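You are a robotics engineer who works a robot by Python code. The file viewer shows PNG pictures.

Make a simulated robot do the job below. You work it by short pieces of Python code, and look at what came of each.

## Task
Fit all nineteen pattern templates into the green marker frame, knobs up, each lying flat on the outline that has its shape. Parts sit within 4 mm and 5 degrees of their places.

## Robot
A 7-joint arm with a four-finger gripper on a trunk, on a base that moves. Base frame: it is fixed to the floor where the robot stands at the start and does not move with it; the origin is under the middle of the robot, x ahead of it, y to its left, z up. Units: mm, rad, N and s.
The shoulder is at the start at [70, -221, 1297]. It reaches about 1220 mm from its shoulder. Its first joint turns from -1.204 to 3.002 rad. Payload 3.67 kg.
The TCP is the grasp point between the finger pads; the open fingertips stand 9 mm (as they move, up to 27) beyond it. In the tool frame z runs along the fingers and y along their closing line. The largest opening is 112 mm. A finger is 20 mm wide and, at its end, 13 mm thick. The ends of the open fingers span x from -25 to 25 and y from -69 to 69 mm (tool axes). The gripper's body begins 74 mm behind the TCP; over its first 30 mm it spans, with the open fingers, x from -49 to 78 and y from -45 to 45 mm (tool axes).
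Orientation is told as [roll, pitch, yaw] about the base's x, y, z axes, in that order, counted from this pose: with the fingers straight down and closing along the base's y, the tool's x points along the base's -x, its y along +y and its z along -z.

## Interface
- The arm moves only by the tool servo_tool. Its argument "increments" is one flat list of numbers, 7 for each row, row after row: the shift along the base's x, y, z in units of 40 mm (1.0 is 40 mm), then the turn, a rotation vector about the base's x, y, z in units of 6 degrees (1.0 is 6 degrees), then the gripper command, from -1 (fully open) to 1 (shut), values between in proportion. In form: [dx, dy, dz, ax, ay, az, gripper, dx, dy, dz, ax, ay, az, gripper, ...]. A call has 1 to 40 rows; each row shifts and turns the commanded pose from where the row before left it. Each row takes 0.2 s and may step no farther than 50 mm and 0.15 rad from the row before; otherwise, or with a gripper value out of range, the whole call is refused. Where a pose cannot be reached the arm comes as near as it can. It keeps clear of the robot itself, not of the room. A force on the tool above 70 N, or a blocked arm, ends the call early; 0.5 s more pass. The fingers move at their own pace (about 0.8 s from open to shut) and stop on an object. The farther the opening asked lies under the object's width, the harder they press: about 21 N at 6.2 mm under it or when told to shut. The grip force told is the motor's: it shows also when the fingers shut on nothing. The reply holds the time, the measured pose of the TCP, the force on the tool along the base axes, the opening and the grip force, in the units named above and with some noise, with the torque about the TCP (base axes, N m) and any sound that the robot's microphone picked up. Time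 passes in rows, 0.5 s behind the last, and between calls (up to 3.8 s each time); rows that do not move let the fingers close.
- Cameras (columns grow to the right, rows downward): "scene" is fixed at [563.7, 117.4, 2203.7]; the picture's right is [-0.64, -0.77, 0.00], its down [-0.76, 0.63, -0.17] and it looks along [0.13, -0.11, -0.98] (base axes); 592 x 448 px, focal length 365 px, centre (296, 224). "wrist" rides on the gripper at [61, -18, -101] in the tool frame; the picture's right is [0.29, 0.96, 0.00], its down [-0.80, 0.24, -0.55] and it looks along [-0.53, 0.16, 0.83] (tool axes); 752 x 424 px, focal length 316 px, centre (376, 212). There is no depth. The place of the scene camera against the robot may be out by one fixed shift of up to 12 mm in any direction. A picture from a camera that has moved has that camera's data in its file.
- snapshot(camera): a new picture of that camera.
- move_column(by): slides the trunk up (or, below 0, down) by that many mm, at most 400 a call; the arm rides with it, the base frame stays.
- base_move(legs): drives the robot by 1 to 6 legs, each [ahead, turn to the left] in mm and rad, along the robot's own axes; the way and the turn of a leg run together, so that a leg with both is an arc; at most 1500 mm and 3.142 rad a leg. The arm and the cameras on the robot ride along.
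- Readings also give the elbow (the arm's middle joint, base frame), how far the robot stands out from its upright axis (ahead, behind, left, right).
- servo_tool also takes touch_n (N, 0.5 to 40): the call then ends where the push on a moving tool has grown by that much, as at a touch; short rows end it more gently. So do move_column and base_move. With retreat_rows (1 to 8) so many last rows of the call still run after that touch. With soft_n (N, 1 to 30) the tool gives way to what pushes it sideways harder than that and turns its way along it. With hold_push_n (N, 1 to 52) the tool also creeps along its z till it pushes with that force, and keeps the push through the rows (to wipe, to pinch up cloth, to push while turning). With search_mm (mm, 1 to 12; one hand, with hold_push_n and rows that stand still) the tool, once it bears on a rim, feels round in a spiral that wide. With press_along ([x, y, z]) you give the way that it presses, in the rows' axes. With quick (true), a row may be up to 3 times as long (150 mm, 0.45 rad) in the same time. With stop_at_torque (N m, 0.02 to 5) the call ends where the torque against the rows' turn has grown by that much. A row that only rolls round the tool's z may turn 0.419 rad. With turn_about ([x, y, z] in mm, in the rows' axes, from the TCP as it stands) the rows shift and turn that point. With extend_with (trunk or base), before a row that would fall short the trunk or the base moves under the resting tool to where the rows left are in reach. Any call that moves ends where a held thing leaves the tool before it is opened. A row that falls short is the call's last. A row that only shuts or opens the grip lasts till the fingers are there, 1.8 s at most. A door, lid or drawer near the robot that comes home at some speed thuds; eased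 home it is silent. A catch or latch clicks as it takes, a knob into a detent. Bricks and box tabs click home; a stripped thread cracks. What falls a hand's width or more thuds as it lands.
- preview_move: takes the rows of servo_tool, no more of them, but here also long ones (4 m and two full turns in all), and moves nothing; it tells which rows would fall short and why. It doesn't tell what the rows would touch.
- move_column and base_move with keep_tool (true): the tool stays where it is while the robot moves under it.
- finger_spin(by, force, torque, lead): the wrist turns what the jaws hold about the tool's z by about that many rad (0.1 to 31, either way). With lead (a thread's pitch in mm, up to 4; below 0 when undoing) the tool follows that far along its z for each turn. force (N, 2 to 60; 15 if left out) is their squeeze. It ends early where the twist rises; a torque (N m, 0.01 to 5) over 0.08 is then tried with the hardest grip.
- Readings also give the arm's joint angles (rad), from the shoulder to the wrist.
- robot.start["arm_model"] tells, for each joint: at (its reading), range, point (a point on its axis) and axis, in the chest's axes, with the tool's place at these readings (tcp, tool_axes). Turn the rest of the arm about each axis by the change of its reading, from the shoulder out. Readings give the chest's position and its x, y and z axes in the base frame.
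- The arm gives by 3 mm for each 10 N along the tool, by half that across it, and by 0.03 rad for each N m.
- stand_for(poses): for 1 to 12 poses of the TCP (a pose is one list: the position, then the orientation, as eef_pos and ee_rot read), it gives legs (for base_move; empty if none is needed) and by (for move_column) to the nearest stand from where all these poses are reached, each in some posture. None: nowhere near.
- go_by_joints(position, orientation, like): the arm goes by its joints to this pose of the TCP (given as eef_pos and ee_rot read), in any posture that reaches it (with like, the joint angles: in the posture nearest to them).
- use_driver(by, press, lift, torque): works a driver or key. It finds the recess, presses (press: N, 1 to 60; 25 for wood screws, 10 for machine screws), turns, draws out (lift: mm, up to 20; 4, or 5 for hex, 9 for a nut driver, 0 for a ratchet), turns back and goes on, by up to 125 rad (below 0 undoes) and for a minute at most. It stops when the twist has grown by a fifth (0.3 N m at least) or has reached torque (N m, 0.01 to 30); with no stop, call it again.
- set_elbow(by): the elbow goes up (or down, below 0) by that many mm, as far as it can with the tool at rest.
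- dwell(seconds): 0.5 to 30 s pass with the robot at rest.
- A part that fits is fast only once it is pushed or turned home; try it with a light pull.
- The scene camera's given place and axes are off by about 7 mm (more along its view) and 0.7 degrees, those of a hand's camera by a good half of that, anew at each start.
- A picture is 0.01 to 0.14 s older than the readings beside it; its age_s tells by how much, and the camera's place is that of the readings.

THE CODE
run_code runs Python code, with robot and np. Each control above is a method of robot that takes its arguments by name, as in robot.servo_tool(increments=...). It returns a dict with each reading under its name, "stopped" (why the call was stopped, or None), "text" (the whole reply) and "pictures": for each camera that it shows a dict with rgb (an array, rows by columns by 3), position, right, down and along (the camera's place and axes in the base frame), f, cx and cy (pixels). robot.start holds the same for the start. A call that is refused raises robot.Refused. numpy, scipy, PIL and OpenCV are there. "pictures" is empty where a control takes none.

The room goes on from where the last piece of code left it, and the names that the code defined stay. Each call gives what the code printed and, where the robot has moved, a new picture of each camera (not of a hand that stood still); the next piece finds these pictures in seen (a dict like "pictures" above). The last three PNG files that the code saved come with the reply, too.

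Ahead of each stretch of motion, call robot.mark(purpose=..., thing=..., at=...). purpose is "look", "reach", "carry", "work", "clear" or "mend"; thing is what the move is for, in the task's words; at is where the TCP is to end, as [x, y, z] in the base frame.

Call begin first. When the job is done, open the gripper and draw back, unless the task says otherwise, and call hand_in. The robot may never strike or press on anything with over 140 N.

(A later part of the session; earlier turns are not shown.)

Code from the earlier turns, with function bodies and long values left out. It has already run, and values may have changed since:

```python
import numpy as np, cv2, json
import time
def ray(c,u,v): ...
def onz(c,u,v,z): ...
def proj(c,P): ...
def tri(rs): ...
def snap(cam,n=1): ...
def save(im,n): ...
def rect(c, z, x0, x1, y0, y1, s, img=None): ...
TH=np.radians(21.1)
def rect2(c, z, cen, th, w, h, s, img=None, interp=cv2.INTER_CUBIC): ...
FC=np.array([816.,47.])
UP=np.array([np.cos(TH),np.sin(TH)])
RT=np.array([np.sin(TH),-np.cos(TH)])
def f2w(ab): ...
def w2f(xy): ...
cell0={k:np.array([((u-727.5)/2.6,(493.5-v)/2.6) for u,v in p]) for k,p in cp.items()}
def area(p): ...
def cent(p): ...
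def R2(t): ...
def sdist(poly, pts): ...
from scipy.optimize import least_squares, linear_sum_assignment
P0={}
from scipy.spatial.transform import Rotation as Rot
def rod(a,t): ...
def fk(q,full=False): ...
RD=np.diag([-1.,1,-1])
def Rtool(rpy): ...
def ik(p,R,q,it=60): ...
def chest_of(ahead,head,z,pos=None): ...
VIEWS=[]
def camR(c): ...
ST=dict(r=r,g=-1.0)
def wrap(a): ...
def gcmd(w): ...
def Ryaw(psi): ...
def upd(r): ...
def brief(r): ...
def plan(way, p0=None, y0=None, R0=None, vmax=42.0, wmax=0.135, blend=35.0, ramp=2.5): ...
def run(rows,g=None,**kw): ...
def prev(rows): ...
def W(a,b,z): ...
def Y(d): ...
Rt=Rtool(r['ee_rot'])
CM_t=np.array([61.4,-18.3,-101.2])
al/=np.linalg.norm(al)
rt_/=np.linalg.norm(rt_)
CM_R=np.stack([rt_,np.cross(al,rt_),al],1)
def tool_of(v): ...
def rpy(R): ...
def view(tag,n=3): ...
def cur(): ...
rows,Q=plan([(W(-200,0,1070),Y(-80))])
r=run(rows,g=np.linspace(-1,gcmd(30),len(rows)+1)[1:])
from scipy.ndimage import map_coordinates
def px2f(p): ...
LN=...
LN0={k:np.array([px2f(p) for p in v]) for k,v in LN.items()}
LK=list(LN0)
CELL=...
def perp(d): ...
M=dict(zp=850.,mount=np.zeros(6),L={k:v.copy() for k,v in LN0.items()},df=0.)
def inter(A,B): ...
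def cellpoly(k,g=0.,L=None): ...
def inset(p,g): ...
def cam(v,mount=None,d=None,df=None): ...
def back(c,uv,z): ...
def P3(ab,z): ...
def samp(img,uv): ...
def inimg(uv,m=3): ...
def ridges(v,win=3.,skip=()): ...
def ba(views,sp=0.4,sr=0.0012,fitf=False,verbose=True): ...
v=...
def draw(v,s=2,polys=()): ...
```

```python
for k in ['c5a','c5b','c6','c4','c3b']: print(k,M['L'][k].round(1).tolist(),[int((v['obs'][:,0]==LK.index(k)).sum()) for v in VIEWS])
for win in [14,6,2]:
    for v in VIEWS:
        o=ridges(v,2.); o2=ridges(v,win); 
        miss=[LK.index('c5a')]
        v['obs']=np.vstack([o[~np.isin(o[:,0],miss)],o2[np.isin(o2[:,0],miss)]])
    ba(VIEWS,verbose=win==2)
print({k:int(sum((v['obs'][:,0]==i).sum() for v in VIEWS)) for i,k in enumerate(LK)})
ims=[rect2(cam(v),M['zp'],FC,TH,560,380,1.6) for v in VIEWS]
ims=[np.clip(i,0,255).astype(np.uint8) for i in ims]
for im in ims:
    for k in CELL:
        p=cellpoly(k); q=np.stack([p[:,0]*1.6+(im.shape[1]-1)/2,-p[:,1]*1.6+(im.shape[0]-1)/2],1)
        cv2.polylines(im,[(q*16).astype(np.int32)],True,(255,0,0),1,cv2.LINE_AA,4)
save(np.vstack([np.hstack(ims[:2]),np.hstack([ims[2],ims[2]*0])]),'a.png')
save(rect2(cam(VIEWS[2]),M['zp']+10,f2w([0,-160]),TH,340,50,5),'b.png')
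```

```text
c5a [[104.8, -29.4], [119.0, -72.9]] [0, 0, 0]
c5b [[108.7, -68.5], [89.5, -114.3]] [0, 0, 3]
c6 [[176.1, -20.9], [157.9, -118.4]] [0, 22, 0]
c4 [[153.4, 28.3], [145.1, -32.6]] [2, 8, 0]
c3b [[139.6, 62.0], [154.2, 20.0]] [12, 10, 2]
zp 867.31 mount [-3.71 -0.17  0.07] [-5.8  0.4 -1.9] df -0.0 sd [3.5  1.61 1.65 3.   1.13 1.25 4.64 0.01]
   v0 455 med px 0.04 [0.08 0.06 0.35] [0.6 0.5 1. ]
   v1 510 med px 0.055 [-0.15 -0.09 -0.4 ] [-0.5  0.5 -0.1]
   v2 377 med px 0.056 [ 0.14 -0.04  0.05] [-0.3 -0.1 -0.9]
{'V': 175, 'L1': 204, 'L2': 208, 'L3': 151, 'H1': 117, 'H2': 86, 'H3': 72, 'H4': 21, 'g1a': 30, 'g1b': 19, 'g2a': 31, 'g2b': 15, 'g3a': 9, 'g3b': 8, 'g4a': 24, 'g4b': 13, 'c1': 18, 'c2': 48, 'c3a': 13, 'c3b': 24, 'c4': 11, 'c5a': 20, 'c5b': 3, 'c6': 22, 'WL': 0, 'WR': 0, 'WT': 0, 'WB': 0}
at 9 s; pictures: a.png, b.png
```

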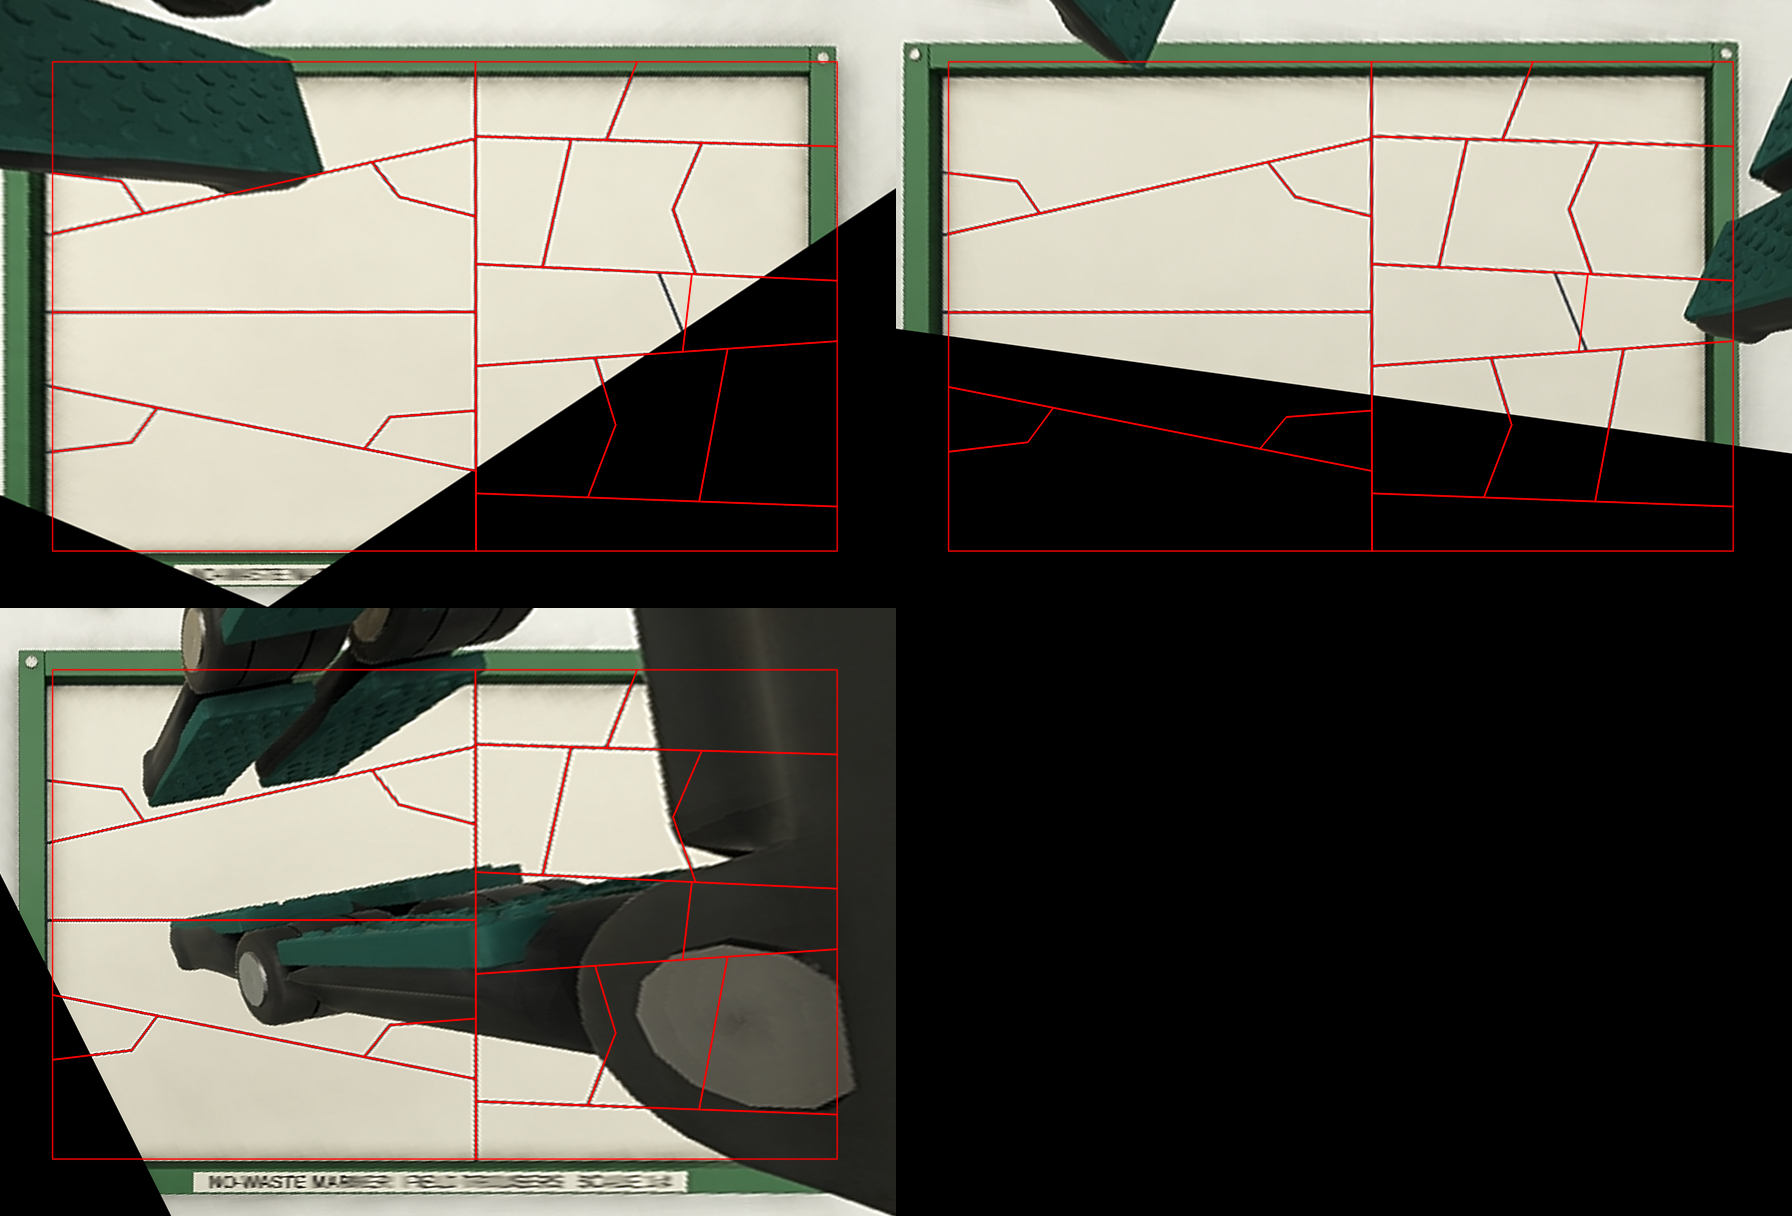

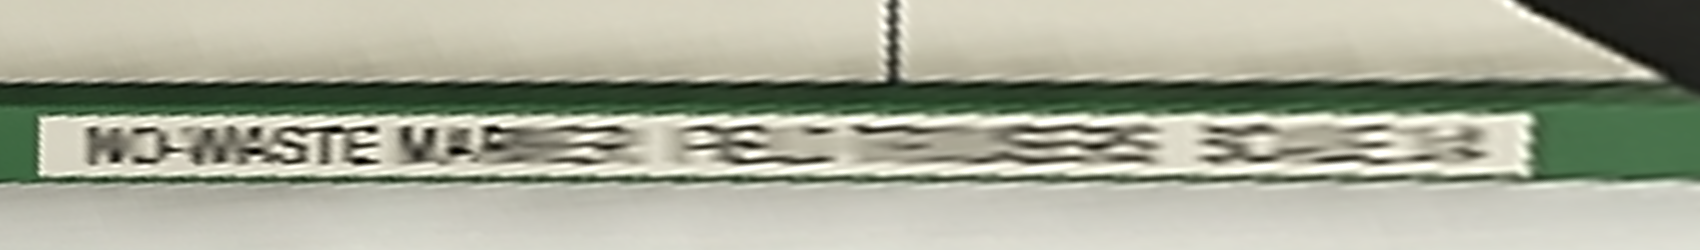

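```python
def reset_line(k,A,B):
    LN0[k]=np.array([A,B],float); M['L'][k]=LN0[k].copy()
for k in LK:
    if k[0]!='W' and k!='c4':
        LN0[k]=M['L'][k].copy()
reset_line('c4',[132.2,19],[151.6,-28.4])
reset_line('WL',[-251,141.6],[-251,-156]);reset_line('WR',[226,141.6],[226,-156]);reset_line('WT',[-251,141.6],[226,141.6]);reset_line('WB',[-251,-156],[226,-156])
def retrim():
    ends={k:[] for k in LK}
    for c,ls in CELL.items():
        p=cellpoly(c)
        for i,k in enumerate(ls): ends[k]+= [p[i],p[(i+1)%len(p)]]
    for k in LK:
        e=np.array(ends[k]); d=M['L'][k][1]-M['L'][k][0]; t=e@d
        reset_line(k,e[t.argmin()],e[t.argmax()])
retrim()
for win in [4,2]:
    for v in VIEWS: v['obs']=ridges(v,win)
    ba(VIEWS,verbose=win==2)
retrim()
LUM=np.array([.3,.59,.11])
def is_grip(col):
    col=np.atleast_2d(col); r,g,b=col.T
    return ((col.max(1)<125)&(r<g+9)&(g<b+19))
def edge_pts(c,A,B,nin,win,inside,step=2.,margin=2.,outok=None):
    # A,B 3D ends, nin 3D unit vector pointing to the inside; inside(col)->bool. returns subpixel uv of the edge and px/mm
    im=c['rgb']; l=np.linalg.norm(B-A); ts=np.arange(margin,l-margin,0.7)/l
    if len(ts)==0: return np.zeros((0,3))
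    P=A+ts[:,None]*(B-A); dep=(P-c['position'])@c['along']
    uv=proj(c,P); t2=proj(c,P+(B-A)/l)-uv; n2=proj(c,P-nin)-uv
    nn=np.stack([-t2[:,1],t2[:,0]],1); nn/=np.linalg.norm(nn,axis=1)[:,None]; sc=(n2*nn).sum(1); nn*=np.sign(sc)[:,None]; sc=np.abs(sc)
    out=[];last=None
    for i in np.where(inimg(uv,4)&(dep>20)&(sc>0.3))[0]:
        if last is not None and np.linalg.norm(uv[i]-last)<step: continue
        last=uv[i]; w=win*sc[i]+0.5
        s=np.arange(-w-3,w+3.01,0.25); pts=uv[i]+s[:,None]*nn[i]; ok=inimg(pts,0.5)
        s=s[ok];pts=pts[ok]
        if len(s)<20: continue
        pr=samp(im,pts); ins=inside(pr)
        # first run of inside colour followed by a lasting change
        js=[j for j in range(8,len(s)-8) if ins[j-8:j].all() and not ins[j:j+3].any()]
        if not js: continue
        j=min(js,key=lambda j:abs(s[j]))
        c0=pr[max(0,j-10):j-5].mean(0); seg=pr[j-5:j+9]; d=np.linalg.norm(seg-c0,axis=1)
        gr=np.diff(d); m=np.argmax(gr)
        for mm in range(1,len(gr)-1):
            if gr[mm]>0.45*gr.max() and gr[mm]>=gr[mm-1] and gr[mm]>=gr[mm+1]: m=mm;break
        lo=max(0,m-3);hi=min(len(gr),m+4); wt=np.clip(gr[lo:hi],0,None)
        if wt.sum()<15: continue
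        s0=(wt*(s[j-5+lo:j-5+hi]+0.125)).sum()/wt.sum()
        oc=samp(im,uv[i]+np.array([[s0+1.5],[s0+2.5]])*nn[i])
        if outok is not None and not outok(oc): continue
        out.append((*(uv[i]+s0*nn[i]),sc[i]))
    return np.array(out).reshape(-1,3)
def paper(col): return (col.min(1)>125)&(col.max(1)-col.min(1)<55)
def wallobs(v,k,z,win=3):
    c=cam(v); A,B=M['L'][k]; n=perp(B-A); n*=np.sign((np.array([-12,-7])-A)@n)
    n3=np.r_[n[0]*RT+n[1]*UP,0]; far=(w2f(c['position'])-A)@n>0
    o=edge_pts(c,P3(A,M['zp'] if far else z),P3(B,M['zp'] if far else z),n3,win,paper,outok=lambda oc:(oc[:,1]>oc[:,0]+5).all() and oc[1,1]>oc[1,2]+8)
    return far,o,n
for v in VIEWS:
    for k in ['WL','WR','WT','WB']:
        far,o,n=wallobs(v,k,M['zp']+10,4)
        if len(o)>10:
            ab=w2f(back(cam(v),o[:,:2],M['zp'] if far else M['zp']+10)); ax=0 if k in('WL','WR') else 1
            pf=np.polyfit(ab[:,1-ax],ab[:,ax],1); print(v['tag'],k,far,len(o),'slope',pf[0].round(4),'med',np.median(ab[:,ax]).round(2),'at0',pf[1].round(2),'sd',np.std(ab[:,ax]-np.polyval(pf,ab[:,1-ax])).round(2))
print(M['L']['V'],M['L']['L2'])
save(cv2.resize(VIEWS[2]['rgb'][40:260,460:752],None,fx=5,fy=5,interpolation=cv2.INTER_CUBIC),'a.png')
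```

```text
zp 867.21 mount [-2.93  0.36  0.07] [-6.   0.3  0.9] df -0.0 sd [3.5  1.61 1.65 3.   1.12 1.23 4.63 0.01]
   v0 486 med px 0.042 [0.07 0.12 0.35] [0.8 0.5 1. ]
   v1 542 med px 0.046 [-0.15 -0.1  -0.39] [-0.5  0.4 -0.1]
   v2 394 med px 0.05 [ 0.09 -0.02  0.04] [-0.2 -0.  -0.9]
v0 WL True 74 slope -0.0009 med -251.87 at0 -251.86 sd 0.36
v0 WR False 38 slope 0.0016 med 224.96 at0 224.82 sd 0.11
v0 WT True 95 slope -0.0024 med 141.33 at0 141.48 sd 0.22
v0 WB True 35 slope -0.0014 med -155.63 at0 -155.75 sd 0.22
v1 WL True 64 slope 0.0027 med -251.36 at0 -251.5 sd 0.13
v1 WR True 72 slope 0.0012 med 224.95 at0 224.78 sd 0.76
v1 WT True 166 slope -0.0018 med 141.65 at0 141.6 sd 0.19
v2 WL False 74 slope 0.0006 med -251.24 at0 -251.27 sd 0.06
v2 WT True 65 slope -0.0014 med 141.78 at0 141.51 sd 0.69
v2 WB True 124 slope -0.0014 med -155.79 at0 -155.88 sd 0.12
[[  16.91700085  141.6       ]
 [  16.38475917 -156.        ]] [[-251.           -4.79986544]
 [  16.65436374   -5.25209107]]
at 9 s; pictures: a.png
```

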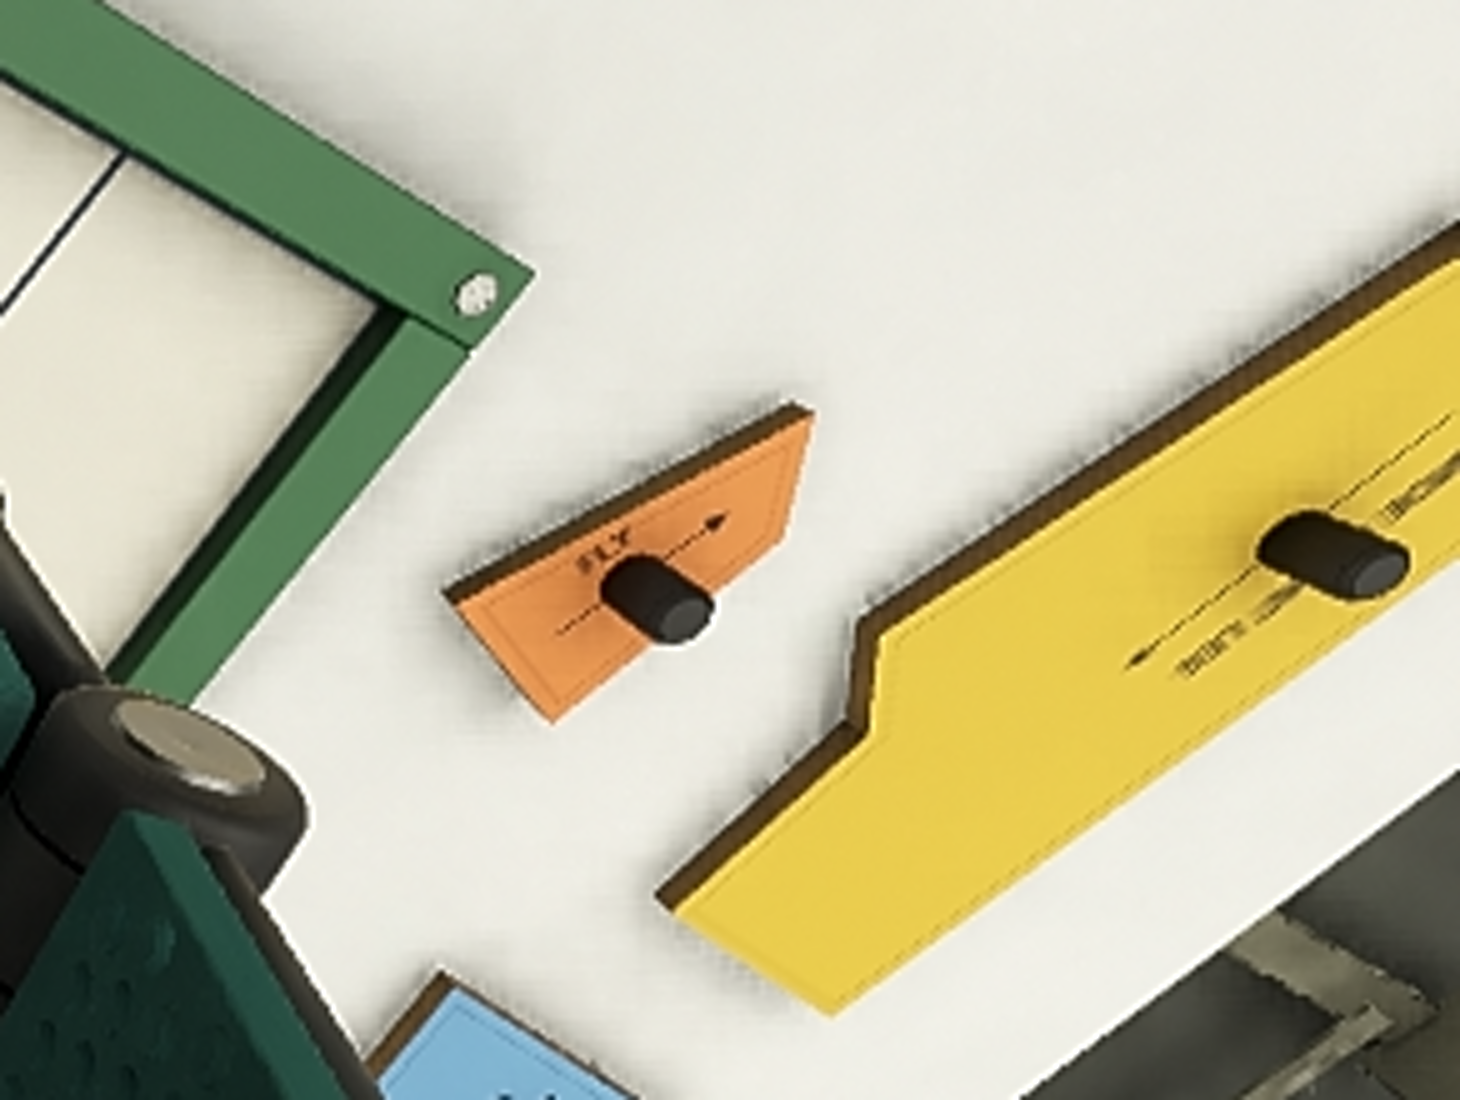

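```python
sl=-0.0017
reset_line('WL',[-251.4-sl*141,141],[-251.4+sl*156,-156]);reset_line('WR',[224.8-sl*141,141],[224.8+sl*156,-156])
reset_line('WT',[-251,141.5-251*sl],[225,141.5+225*sl]);reset_line('WB',[-251,-155.8-251*sl],[225,-155.8+225*sl]); retrim()
GO={k:cent(cellpoly(k)) for k in CELL}
A_=np.array([[*cent(cell0[k]),1] for k in CELL]); B_=np.array([GO[k] for k in CELL]); AF=np.linalg.lstsq(A_,B_,rcond=None)[0]; print(AF)
PP={k:np.r_[np.r_[P0[k][:2],1]@AF,P0[k][2]] for k in CELL}
def colf(k):
    def f(col):
        r,g,b=col.T
        if k[0]=='Y': return (r>140)&(g>0.78*r)&(b<0.62*r)&(g<1.05*r)
        if k[0]=='B': return (b>125)&(r<0.78*b)&(g>0.7*b)
        return (r>150)&(g<0.76*r)&(g>0.42*r)&(b<0.55*r)
    return f
M['g']=1.0; M['zt']=M['zp']+6; M['th']=6.
def shape(k,g=None): 
    p=cellpoly(k); return inset(p,M['g'] if g is None else g)-GO[k]
def pose_poly(k,x,g=None): return shape(k,g)@R2(x[2]).T+x[:2]
def pobs(c,k,x,z,win,sh=None):
    p=pose_poly(k,x,sh); out=[]
    for i in range(len(p)):
        A,B=p[i],p[(i+1)%len(p)]; n=perp(B-A)
        o=edge_pts(c,P3(A,z),P3(B,z),np.r_[n[0]*RT+n[1]*UP,0],win,colf(k),margin=min(max(2.,win*.7),5),outok=lambda oc:not is_grip(oc).any())
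        out+=[(i,*q) for q in o]
    return np.array(out).reshape(-1,4)
def pres(c,k,x,z,o,g=None):
    p=pose_poly(k,x,g); E=np.roll(p,-1,0)-p; N=np.stack([E[:,1],-E[:,0]],1); N/=np.linalg.norm(N,axis=1)[:,None]
    i=o[:,0].astype(int); return ((w2f(back(c,o[:,1:3],z))-p[i])*N[i]).sum(1)
def pfit(vs,k,x=None,z=None,wins=(8,4,2),fitz=False,fitg=False,verbose=True):
    x=(PP[k] if x is None else x).copy(); z=M['zt'] if z is None else z; g=M['g']; cs=[cam(v) for v in vs]
    for win in wins:
        os_=[pobs(c,k,x,z,win,g) for c in cs]
        if sum(map(len,os_))<8: print(k,'not seen'); return None
        x0=x.copy()
        def res(y):
            return np.concatenate([pres(c,k,y[:3],y[3],o,y[4])*o[:,3] for c,o in zip(cs,os_)]+[(y[:3]-x0)*[.03,.03,2],[(y[3]-z)*(0.01 if fitz and win==wins[-1] else 100),(y[4]-g)*(0.01 if fitg else 100)]])
        s=least_squares(res,[*x,z,g],loss='soft_l1',f_scale=0.3*win/2); x=s.x[:3]; z=s.x[3]; g=s.x[4]
    if verbose:
        O=np.vstack(os_); rr=np.concatenate([pres(c,k,x,z,o,g) for c,o in zip(cs,os_)])
        print(k,'x',x[:2].round(2),'deg',np.degrees(x[2]).round(2),'z',z.round(2),'g',g.round(2),'edges',[(int((O[:,0]==i).sum()),float(np.median(rr[O[:,0]==i]).round(2)) if (O[:,0]==i).any() else None) for i in range(len(CELL[k]))],'mad',np.median(np.abs(rr)).round(2))
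    return x,z,g
for k,vs in [('G4',[1,2]),('B2',[0,1]),('O5',[0,1]),('G3',[0,1]),('B5',[0,2]),('Y3',[1,2]),('O3',[0]),('B4',[0])]:
    print(PP[k].round(2)); o=pfit([VIEWS[i] for i in vs],k,wins=(8,4,2,2),fitz=len(vs)>1,fitg=True)
    if o: PP[k]=o[0]
def showp(v,ks,s=2,z=None): return draw({**v,'obs':[]},s,[(P3(pose_poly(k,PP[k]),M['zt'] if z is None else z),(255,0,255)) for k in ks if ((P3(pose_poly(k,PP[k]),M['zt'])-cam(v)['position'])@v['along']>10).all()])
save(np.vstack([showp(v,CELL,1.5) for v in VIEWS]),'a.png')
```

```text
[[ 9.72124897e-01 -3.84989761e-03]
 [ 2.59124092e-03  9.74913660e-01]
 [-1.07956618e+01 -5.19254730e+00]]
[-231.27  222.57    2.83]
G4 x [-231.68  225.61] deg 162.69 z 869.46 g 0.03 edges [(49, -0.06), (20, 0.06), (18, -0.19), (18, 0.13)] mad 0.17
[ 26.35 259.87   3.02]
B2 x [ 27.51 261.52] deg 172.64 z 869.25 g 0.24 edges [(16, -0.04), (22, 0.06), (48, -0.05), (18, -0.01), (24, -0.01)] mad 0.19
[233.2  225.88  -3.08]
O5 x [235.09 227.49] deg -176.74 z 869.43 g -0.05 edges [(120, 0.0), (7, 0.14), (102, 0.01), (15, -0.02)] mad 0.15
[ 1.9356e+02  3.2809e+02 -9.0000e-02]
G3 x [195.72 330.26] deg -5.9 z 869.33 g 0.34 edges [(18, 0.15), (10, -0.14), (36, 0.07), (15, -0.01)] mad 0.22
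[-96.02 316.54  -3.07]
B5 x [-95.8  318.48] deg -176.18 z 869.84 g 0.25 edges [(11, 0.07), (8, -0.06), (15, 0.15), (36, 0.05), (46, 0.01)] mad 0.14
[-2.9708e+02  3.3489e+02 -9.0000e-02]
Y3 x [-297.76  338.13] deg -5.32 z 870.01 g 0.33 edges [(76, 0.04), (12, -0.12), (87, -0.02), (8, 0.11), (23, 0.11), (21, -0.1)] mad 0.14
[429.1  238.93  -1.58]
O3 x [429.11 238.09] deg -90.74 z 873.21 g 0.64 edges [(37, 0.08), (14, -0.2), (34, 0.05), (10, -0.24)] mad 0.15
[546.02 298.02  -1.19]
B4 x [543.48 294.97] deg -68.33 z 873.21 g 0.57 edges [(0, None), (26, 0.01), (26, -0.0), (15, 0.04), (0, None)] mad 0.14
at 9 s; pictures: a.png
```

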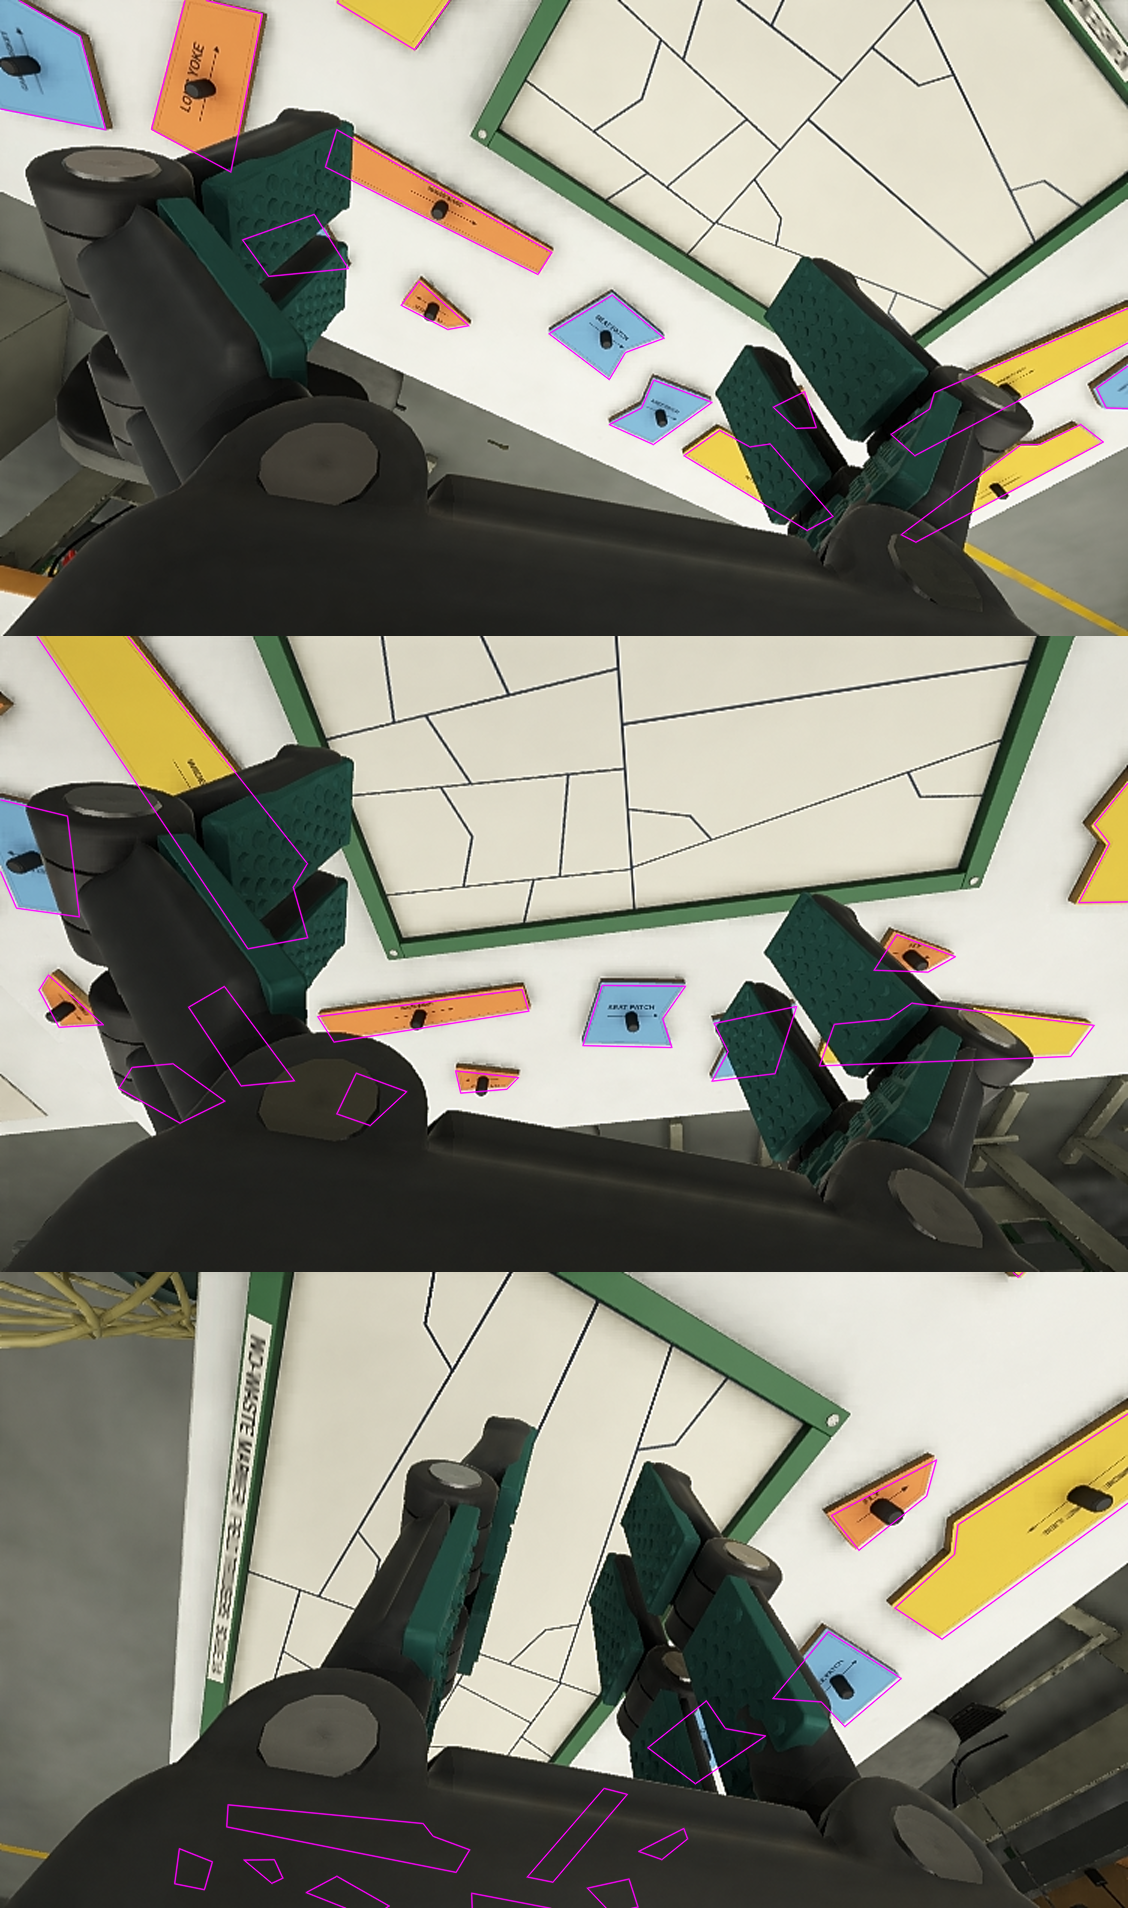

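```python
M['zt']=869.6; M['g']=0.3
im=VIEWS[2]['rgb']; gm=is_grip(im.reshape(-1,3)).reshape(im.shape[:2])&(im.max(2)<100)
gm[:95]=0; gm[:330,:120]=0; gm[:335,600:]=0
gm=cv2.morphologyEx(gm.astype(np.uint8),cv2.MORPH_OPEN,np.ones((5,5))); gm=cv2.morphologyEx(gm,cv2.MORPH_CLOSE,np.ones((25,25))); GM=cv2.dilate(gm,np.ones((7,7)))>0
def fakecam(p,yaw):
    R=Ryaw(yaw); Rc=R@CM_R; v=dict(position=p+R@CM_t,right=Rc[:,0],down=Rc[:,1],along=Rc[:,2],f=315.8,cx=376,cy=212,rgb=None); return cam(v)
XO=15.
def tcp_for(ab,yaw,z): return np.r_[f2w(ab)+XO*np.array([np.cos(yaw),np.sin(yaw)]),z]
def vis(k,deg,dz=31):
    c=fakecam(tcp_for(GO[k],Y(deg),870+dz),Y(deg)); p=cellpoly(k); Hs=np.zeros((3,3)); ln=[]
    for i in range(len(p)):
        A,B=p[i],p[(i+1)%len(p)]; l=np.linalg.norm(B-A); P=A+(np.arange(2,l-2,1.)/l)[:,None]*(B-A); n=perp(B-A)
        uv=proj(c,P3(P,870)); ok=inimg(uv,5); ok[ok]=~GM[uv[ok,1].astype(int),uv[ok,0].astype(int)]
        d=P[ok]-GO[k]; J=np.c_[np.tile(n,(ok.sum(),1)),d[:,0]*n[1]-d[:,1]*n[0]]; Hs+=J.T@J; ln.append(int(ok.sum()))
    Cv=np.linalg.inv(Hs+np.diag([1e-3,1e-3,1]))
    q=p-GO[k]; e=max(np.sqrt(np.trace(np.array([[1,0,-b],[0,1,a]])@Cv@np.array([[1,0,-b],[0,1,a]]).T)) for a,b in q)
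    return e,ln
for k in ['Y4','Y3','Y1','Y2','O5']:
    print(k,[(d,round(vis(k,d)[0],2)) for d in list(range(-40,50,10))+list(range(-220,-130,10))])
print(vis('Y4',0),vis('Y4',20),vis('Y4',-20))
save(np.where(GM[...,None],im*0.5+np.array([100,0,0]),im),'a.png')
print(PP['Y4'])
```

```text
Y4 [(-40, np.float64(0.17)), (-30, np.float64(0.17)), (-20, np.float64(0.14)), (-10, np.float64(0.15)), (0, np.float64(0.17)), (10, np.float64(0.19)), (20, np.float64(0.25)), (30, np.float64(0.32)), (40, np.float64(0.35)), (-220, np.float64(0.17)), (-210, np.float64(0.14)), (-200, np.float64(0.14)), (-190, np.float64(0.14)), (-180, np.float64(0.17)), (-170, np.float64(0.19)), (-160, np.float64(0.28)), (-150, np.float64(0.92)), (-140, np.float64(0.81))]
Y3 [(-40, np.float64(0.17)), (-30, np.float64(0.14)), (-20, np.float64(0.14)), (-10, np.float64(0.14)), (0, np.float64(0.17)), (10, np.float64(0.19)), (20, np.float64(0.29)), (30, np.float64(0.92)), (40, np.float64(0.83)), (-220, np.float64(0.17)), (-210, np.float64(0.17)), (-200, np.float64(0.14)), (-190, np.float64(0.15)), (-180, np.float64(0.17)), (-170, np.float64(0.2)), (-160, np.float64(0.25)), (-150, np.float64(0.33)), (-140, np.float64(0.37))]
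Y1 [(-40, np.float64(0.19)), (-30, np.float64(0.17)), (-20, np.float64(0.14)), (-10, np.float64(0.14)), (0, np.float64(0.15)), (10, np.float64(0.18)), (20, np.float64(0.21)), (30, np.float64(0.27)), (40, np.float64(0.38)), (-220, np.float64(0.19)), (-210, np.float64(0.18)), (-200, np.float64(0.15)), (-190, np.float64(0.14)), (-180, np.float64(0.17)), (-170, np.float64(0.18)), (-160, np.float64(0.2)), (-150, np.float64(0.24)), (-140, np.float64(0.4))]
Y2 [(-40, np.float64(0.19)), (-30, np.float64(0.18)), (-20, np.float64(0.15)), (-10, np.float64(0.16)), (0, np.float64(0.18)), (10, np.float64(0.18)), (20, np.float64(0.2)), (30, np.float64(0.25)), (40, np.float64(0.32)), (-220, np.float64(0.18)), (-210, np.float64(0.17)), (-200, np.float64(0.15)), (-190, np.float64(0.14)), (-180, np.float64(0.15)), (-170, np.float64(0.19)), (-160, np.float64(0.21)), (-150, np.float64(0.28)), (-140, np.float64(0.34))]
O5 [(-40, np.float64(0.19)), (-30, np.float64(0.17)), (-20, np.float64(0.17)), (-10, np.float64(0.17)), (0, np.float64(0.18)), (10, np.float64(0.21)), (20, np.float64(0.29)), (30, np.float64(4.57)), (40, np.float64(4.85)), (-220, np.float64(0.2)), (-210, np.float64(0.17)), (-200, np.float64(0.17)), (-190, np.float64(0.17)), (-180, np.float64(0.18)), (-170, np.float64(0.2)), (-160, np.float64(0.3)), (-150, np.float64(4.67)), (-140, np.float64(4.86))]
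(np.float64(0.171409131495821), [38, 60, 166, 19, 122, 0]) (np.float64(0.24516071976709625), [0, 37, 155, 0, 115, 0]) (np.float64(0.1366601264615485), [50, 60, 265, 48, 99, 10])
[-401.25157575   64.64805261   -1.69647499]
at 9 s; pictures: a.png
```

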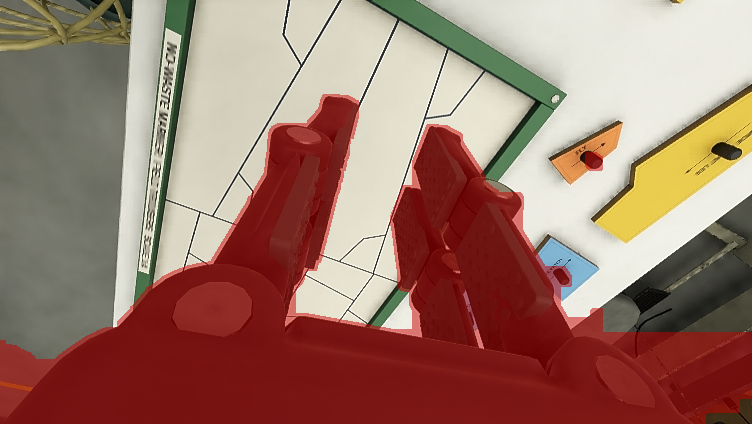

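```python
k='Y4'; yaw=Y(-17)+PP[k][2]
rows,Q=plan([(tcp_for(PP[k][:2],yaw,945),yaw)])
r=run(rows); print(Q[-1]); v=view('Y4_hover')
o=pfit([v],k,wins=(6,3,1.5,1.5),fitg=True); PP[k]=o[0]
save(showp(v,[k],2.4),'a.png')
```

```text
t 10.7 pos [731.5, 430.4, 945.1] f [-388.1   59.2] rot [0.0, -0.007, -1.628] F [0.0, 0.0, 0.5] open 30.0 0.0 q [1.82 0.36 1.01 1.87 1.68 1.06 0.56] elb [899.7, 43.5, 1400.3] chz 1295.2 stop None
    ["joints allow a turn about the tool's z of: [2.443, -3.491]"]
[731.05293648 429.64413062 945.          -1.62491649]
Y4_hover tcp [731.79 430.   945.81] rpy [-1.3000e-03 -3.7000e-03 -1.6266e+00]
Y4 x [-403.1    68.39] deg -96.98 z 869.6 g -0.04 edges [(36, -0.08), (43, 0.07), (171, 0.0), (34, 0.05), (82, 0.02), (14, -0.82)] mad 0.08
at 11 s; pictures: scene, wrist, a.png
```

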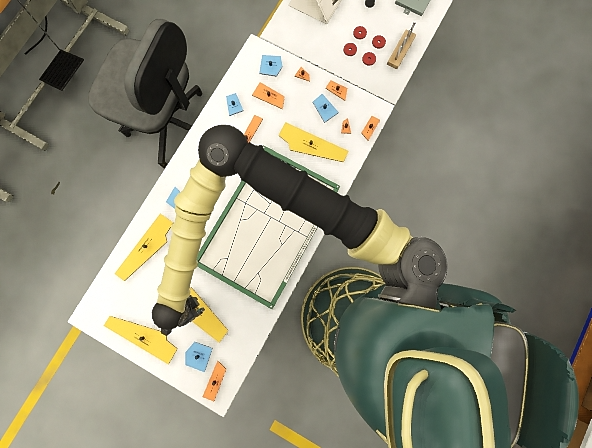

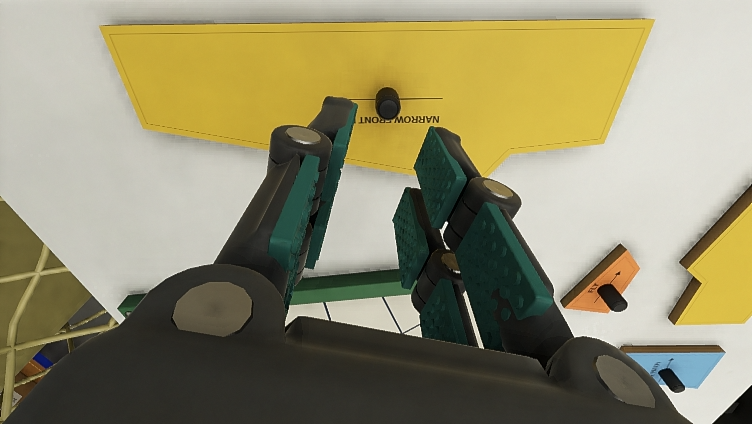

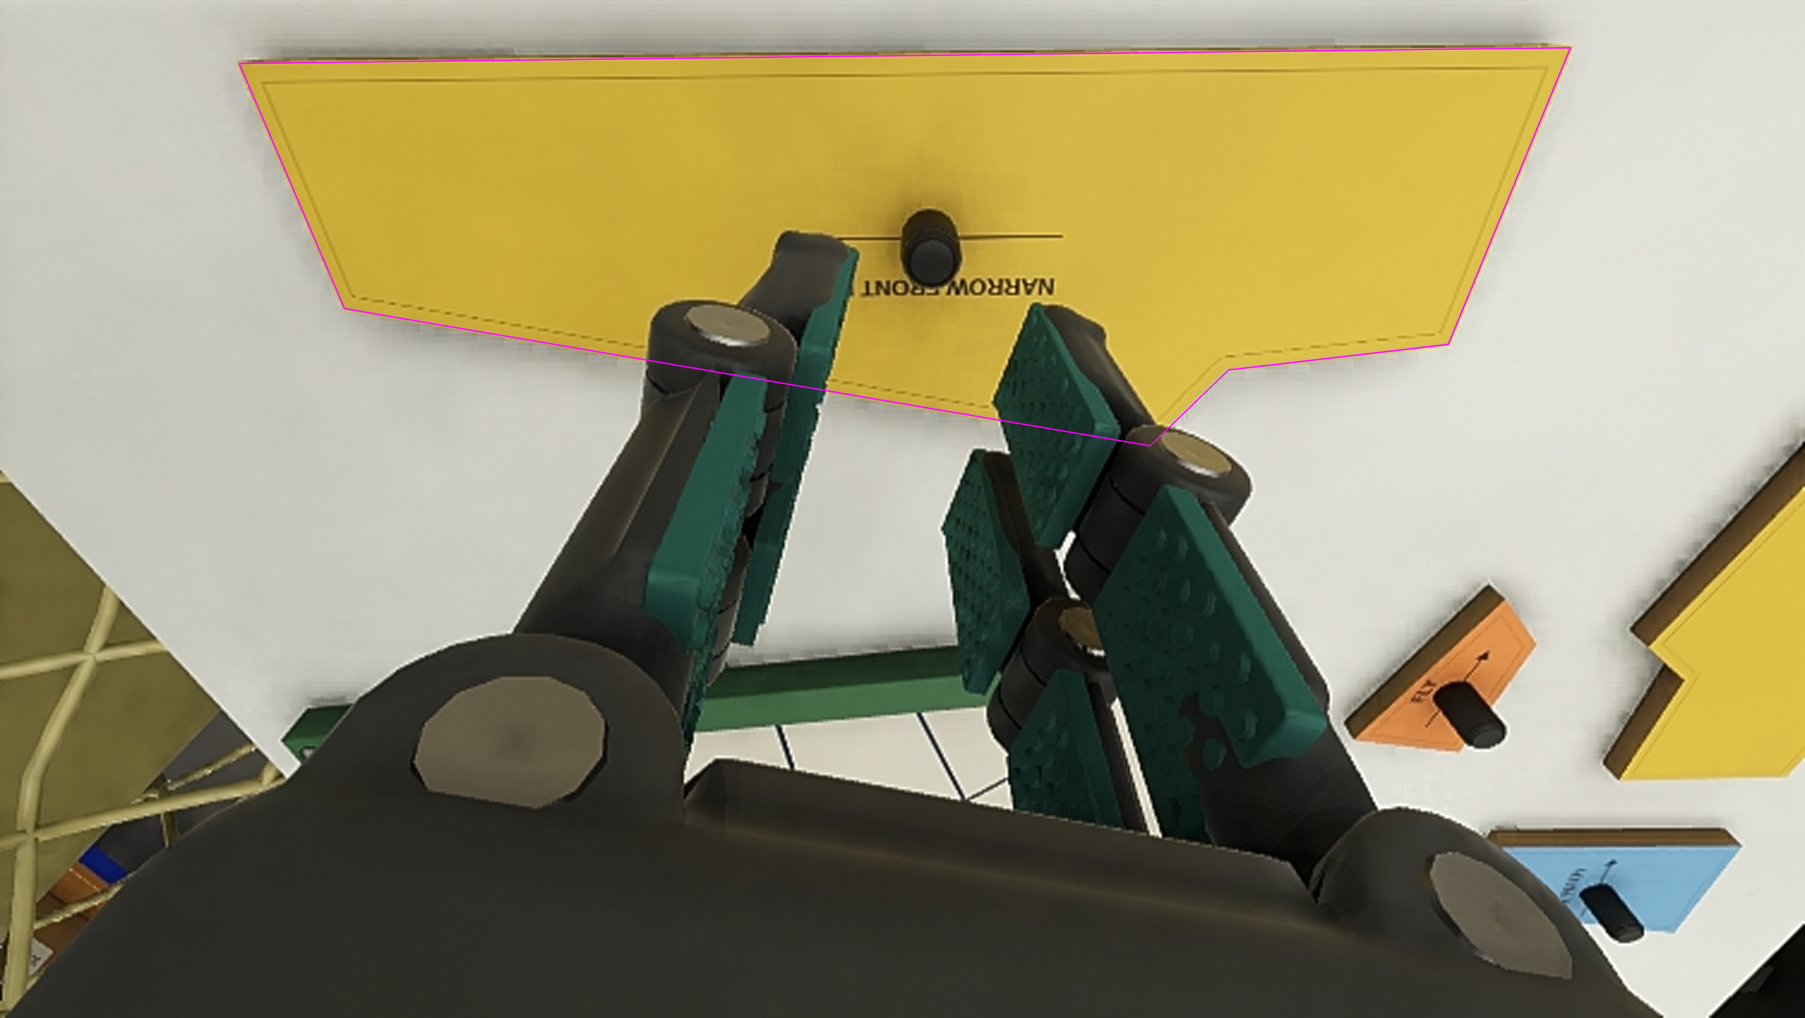

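```python
M['gw']=0.0
def gvec(k,g=None,gw=None):
    g=M['g'] if g is None else g; gw=M['gw'] if gw is None else gw
    return np.array([gw if l[0]=='W' else g for l in CELL[k]])
def shape(k,g=None):
    if g is None: g=M['g']
    return inset(cellpoly(k),gvec(k,g,M['gw']+g-M['g']))-GO[k]
INST=[]  # dict(k,x,where,obs={view index:obs})
def addinst(k,vis_,where='table',x=None):
    I=dict(k=k,x=(PP[k] if x is None else x).copy(),where=where,obs={i:None for i in vis_}); INST.append(I); return I
def ztop(I): return M['zt'] if I['where']=='table' else M['zp']+M['th']
def reobs(I,win=1.5):
    for i in I['obs']: I['obs'][i]=pobs(cam(VIEWS[i]),I['k'],I['x'],ztop(I),win)
def ba2(vidx=None,sp=0.3,sr=0.0008,fitf=False,verbose=True,insts=None,nfev=10):
    vidx=list(range(len(VIEWS))) if vidx is None else vidx
    insts=[I for I in (INST if insts is None else insts) if any(i in vidx for i in I['obs'])]
    nl=len(LK); nv=len(vidx); ni=len(insts); SC=np.array([1,1,1,1e-3,1e-3,1e-3]); vi={i:j for j,i in enumerate(vidx)}
    N0=np.array([perp(LN0[k][1]-LN0[k][0]) for k in LK]); E0=np.array([LN0[k] for k in LK]); o0=12; o1=o0+2*nl; o2=o1+6*nv
    isw=np.repeat([k[0]=='W' for k in LK],2)
    lo={j:VIEWS[i].get('obs',np.zeros((0,4))) for j,i in enumerate(vidx)}
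    po=[(n,vi[i],o,np.array([LK.index(l) for l in CELL[I['k']]])[o[:,0].astype(int)]) for n,I in enumerate(insts) for i,o in I['obs'].items() if i in vi and o is not None and len(o)]
    sg={}
    for n,j,o,li in po:
        k=insts[n]['k']; p=cellpoly(k); E=np.roll(p,-1,0)-p; No=np.stack([E[:,1],-E[:,0]],1)
        sg[n,j]=np.sign((No[o[:,0].astype(int)]*N0[li]).sum(1))
    def res(x,split=False):
        zp,zt,th,g,gw,df=x[:6]; mo=x[6:12]*SC; E=E0+x[o0:o1].reshape(nl,2)[:,:,None]*N0[:,None,:]; D=x[o1:o2].reshape(nv,6)*SC; X=x[o2:].reshape(ni,3)*[1,1,1e-2]
        T=E[:,1]-E[:,0]; N=np.stack([-T[:,1],T[:,0]],1); N/=np.linalg.norm(N,axis=1)[:,None]
        cs=[cam(VIEWS[i],mo,D[j],df) for j,i in enumerate(vidx)]; rl=[];rp=[]
        for j in range(nv):
            o=lo[j]; li=o[:,0].astype(int); rl.append(((w2f(back(cs[j],o[:,1:3],zp))-E[li,0])*N[li]).sum(1)*o[:,3])
        for n,j,o,li in po:
            I=insts[n]; ab=(w2f(back(cs[j],o[:,1:3],zt if I['where']=='table' else zp+th))-X[n,:2])@R2(X[n,2])+GO[I['k']]
            rp.append((((ab-E[li,0])*N[li]).sum(1)*sg[n,j]+np.where(isw[2*li],gw,g))*o[:,3])
        if split: return rl,rp
        rr=np.concatenate([np.concatenate(rl)/0.35,np.concatenate(rp+[[]])/0.8]); rr=rr/(1+(rr/1.0)**2)**.25
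        return np.concatenate([rr,(D[:,:3]/sp).ravel(),(D[:,3:]/sr).ravel(),(mo[:3]-MP)/MPS,mo[3:]/0.006,[df/(2 if fitf else 0.01),(th-6)/1],x[o0:o1]/np.where(isw,0.15,20),(x[o2:]-x0[o2:])/30])
    x0=np.r_[M['zp'],M['zt'],M['th'],M['g'],M['gw'],M['df'],M['mount']/SC,np.array([((M['L'][k]-LN0[k])@N0[i]) for i,k in enumerate(LK)]).ravel(),np.concatenate([VIEWS[i].get('d',np.zeros(6))/SC for i in vidx]),np.concatenate([I['x']/[1,1,1e-2] for I in insts]+[[]])]
    s=least_squares(res,x0,x_scale='jac',max_nfev=nfev); x=s.x
    M.update(zp=x[0],zt=x[1],th=x[2],g=x[3],gw=x[4],df=x[5],mount=x[6:12]*SC)
    E=E0+x[o0:o1].reshape(nl,2)[:,:,None]*N0[:,None,:]
    for i,k in enumerate(LK): M['L'][k]=E[i]
    for j,i in enumerate(vidx): VIEWS[i]['d']=x[o1+6*j:o1+6*j+6]*SC
    for n,I in enumerate(insts): I['x']=x[o2+3*n:o2+3*n+3]*[1,1,1e-2]
    if verbose:
        sd=np.sqrt(np.diag(np.linalg.pinv(s.jac.T@s.jac)))
        print('zp zt th g gw df',x[:6].round(2),'mount',x[6:12].round(2),'\n sd',sd[:12].round(2))
        rl,rp=res(x,True)
        if verbose>1 or nv<12:
          for j,i in enumerate(vidx):
            r2=np.concatenate([r_ for r_,q in zip(rp,po) if q[1]==j]+[[]])
            print('  ',i,VIEWS[i]['tag'],len(rl[j]),np.median(np.abs(rl[j])).round(3) if len(rl[j]) else '',len(r2),np.median(np.abs(r2)).round(3) if len(r2) else '',(VIEWS[i]['d']/SC).round(2))
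MP=np.zeros(3); MPS=np.array([3.,3,3])
VIEWS[3]['obs']=ridges(VIEWS[3],3)
for k,vs in [('G4',[1,2,3]),('B2',[0,1]),('O5',[0,1]),('G3',[0,1]),('B5',[0,2,3]),('Y3',[0,1,2,3]),('Y4',[0,1,3])]: addinst(k,vs)
t=time.time()
for win in [3,1.5]:
    for I in INST: reobs(I,win)
    ba2()
print(time.time()-t)
for I in INST: PP[I['k']]=I['x']
pfit([VIEWS[3]],'Y4',wins=(1.5,1.5))
c=cam(VIEWS[3])
save(cv2.resize(VIEWS[3]['rgb'][70:230,300:480],None,fx=7,fy=7,interpolation=cv2.INTER_CUBIC)*1.3,'a.png')
save(cv2.resize(VIEWS[3]['rgb'][220:410,540:752],None,fx=6,fy=6,interpolation=cv2.INTER_CUBIC),'b.png')
```

```text
zp zt th g gw df [ 8.6708e+02  8.6974e+02  6.0000e+00  3.0000e-01 -4.0000e-02 -0.0000e+00] mount [-3.07  0.23  0.21 -5.61 -0.42  0.61] 
 sd [3.02 3.02 1.   0.06 0.46 0.01 0.46 0.35 3.   0.52 0.54 0.76]
   0 v0 486 0.045 418 0.082 [-0.02  0.08  0.39  0.44  0.71  0.97]
   1 v1 542 0.049 360 0.118 [-0.25 -0.1  -0.46 -0.01  0.13 -0.16]
   2 v2 394 0.054 301 0.082 [ 0.41 -0.03 -0.08  0.53 -0.24 -0.84]
   3 Y4_hover 21 0.023 611 0.123 [-0.29  0.02  0.16 -0.68  1.18  0.02]
zp zt th g gw df [ 8.6705e+02  8.6969e+02  6.0000e+00  3.1000e-01 -7.0000e-02 -0.0000e+00] mount [-3.06  0.22  0.22 -5.56 -0.47  0.54] 
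 sd [3.02 3.02 1.   0.06 0.46 0.01 0.47 0.35 3.   0.52 0.54 0.76]
   0 v0 486 0.046 416 0.086 [-0.    0.06  0.39  0.46  0.8   0.99]
   1 v1 542 0.048 361 0.123 [-0.26 -0.1  -0.46 -0.02  0.08 -0.15]
   2 v2 394 0.054 299 0.091 [ 0.42 -0.03 -0.08  0.55 -0.21 -0.81]
   3 Y4_hover 21 0.026 614 0.125 [-0.28  0.01  0.15 -0.72  1.24 -0.03]
10.435103178024292
Y4 x [-403.06   67.48] deg -96.96 z 869.69 g 0.32 edges [(36, -0.02), (43, 0.01), (171, 0.01), (34, -0.04), (82, 0.02), (14, -0.15)] mad 0.07
at 11 s; pictures: a.png, b.png
```

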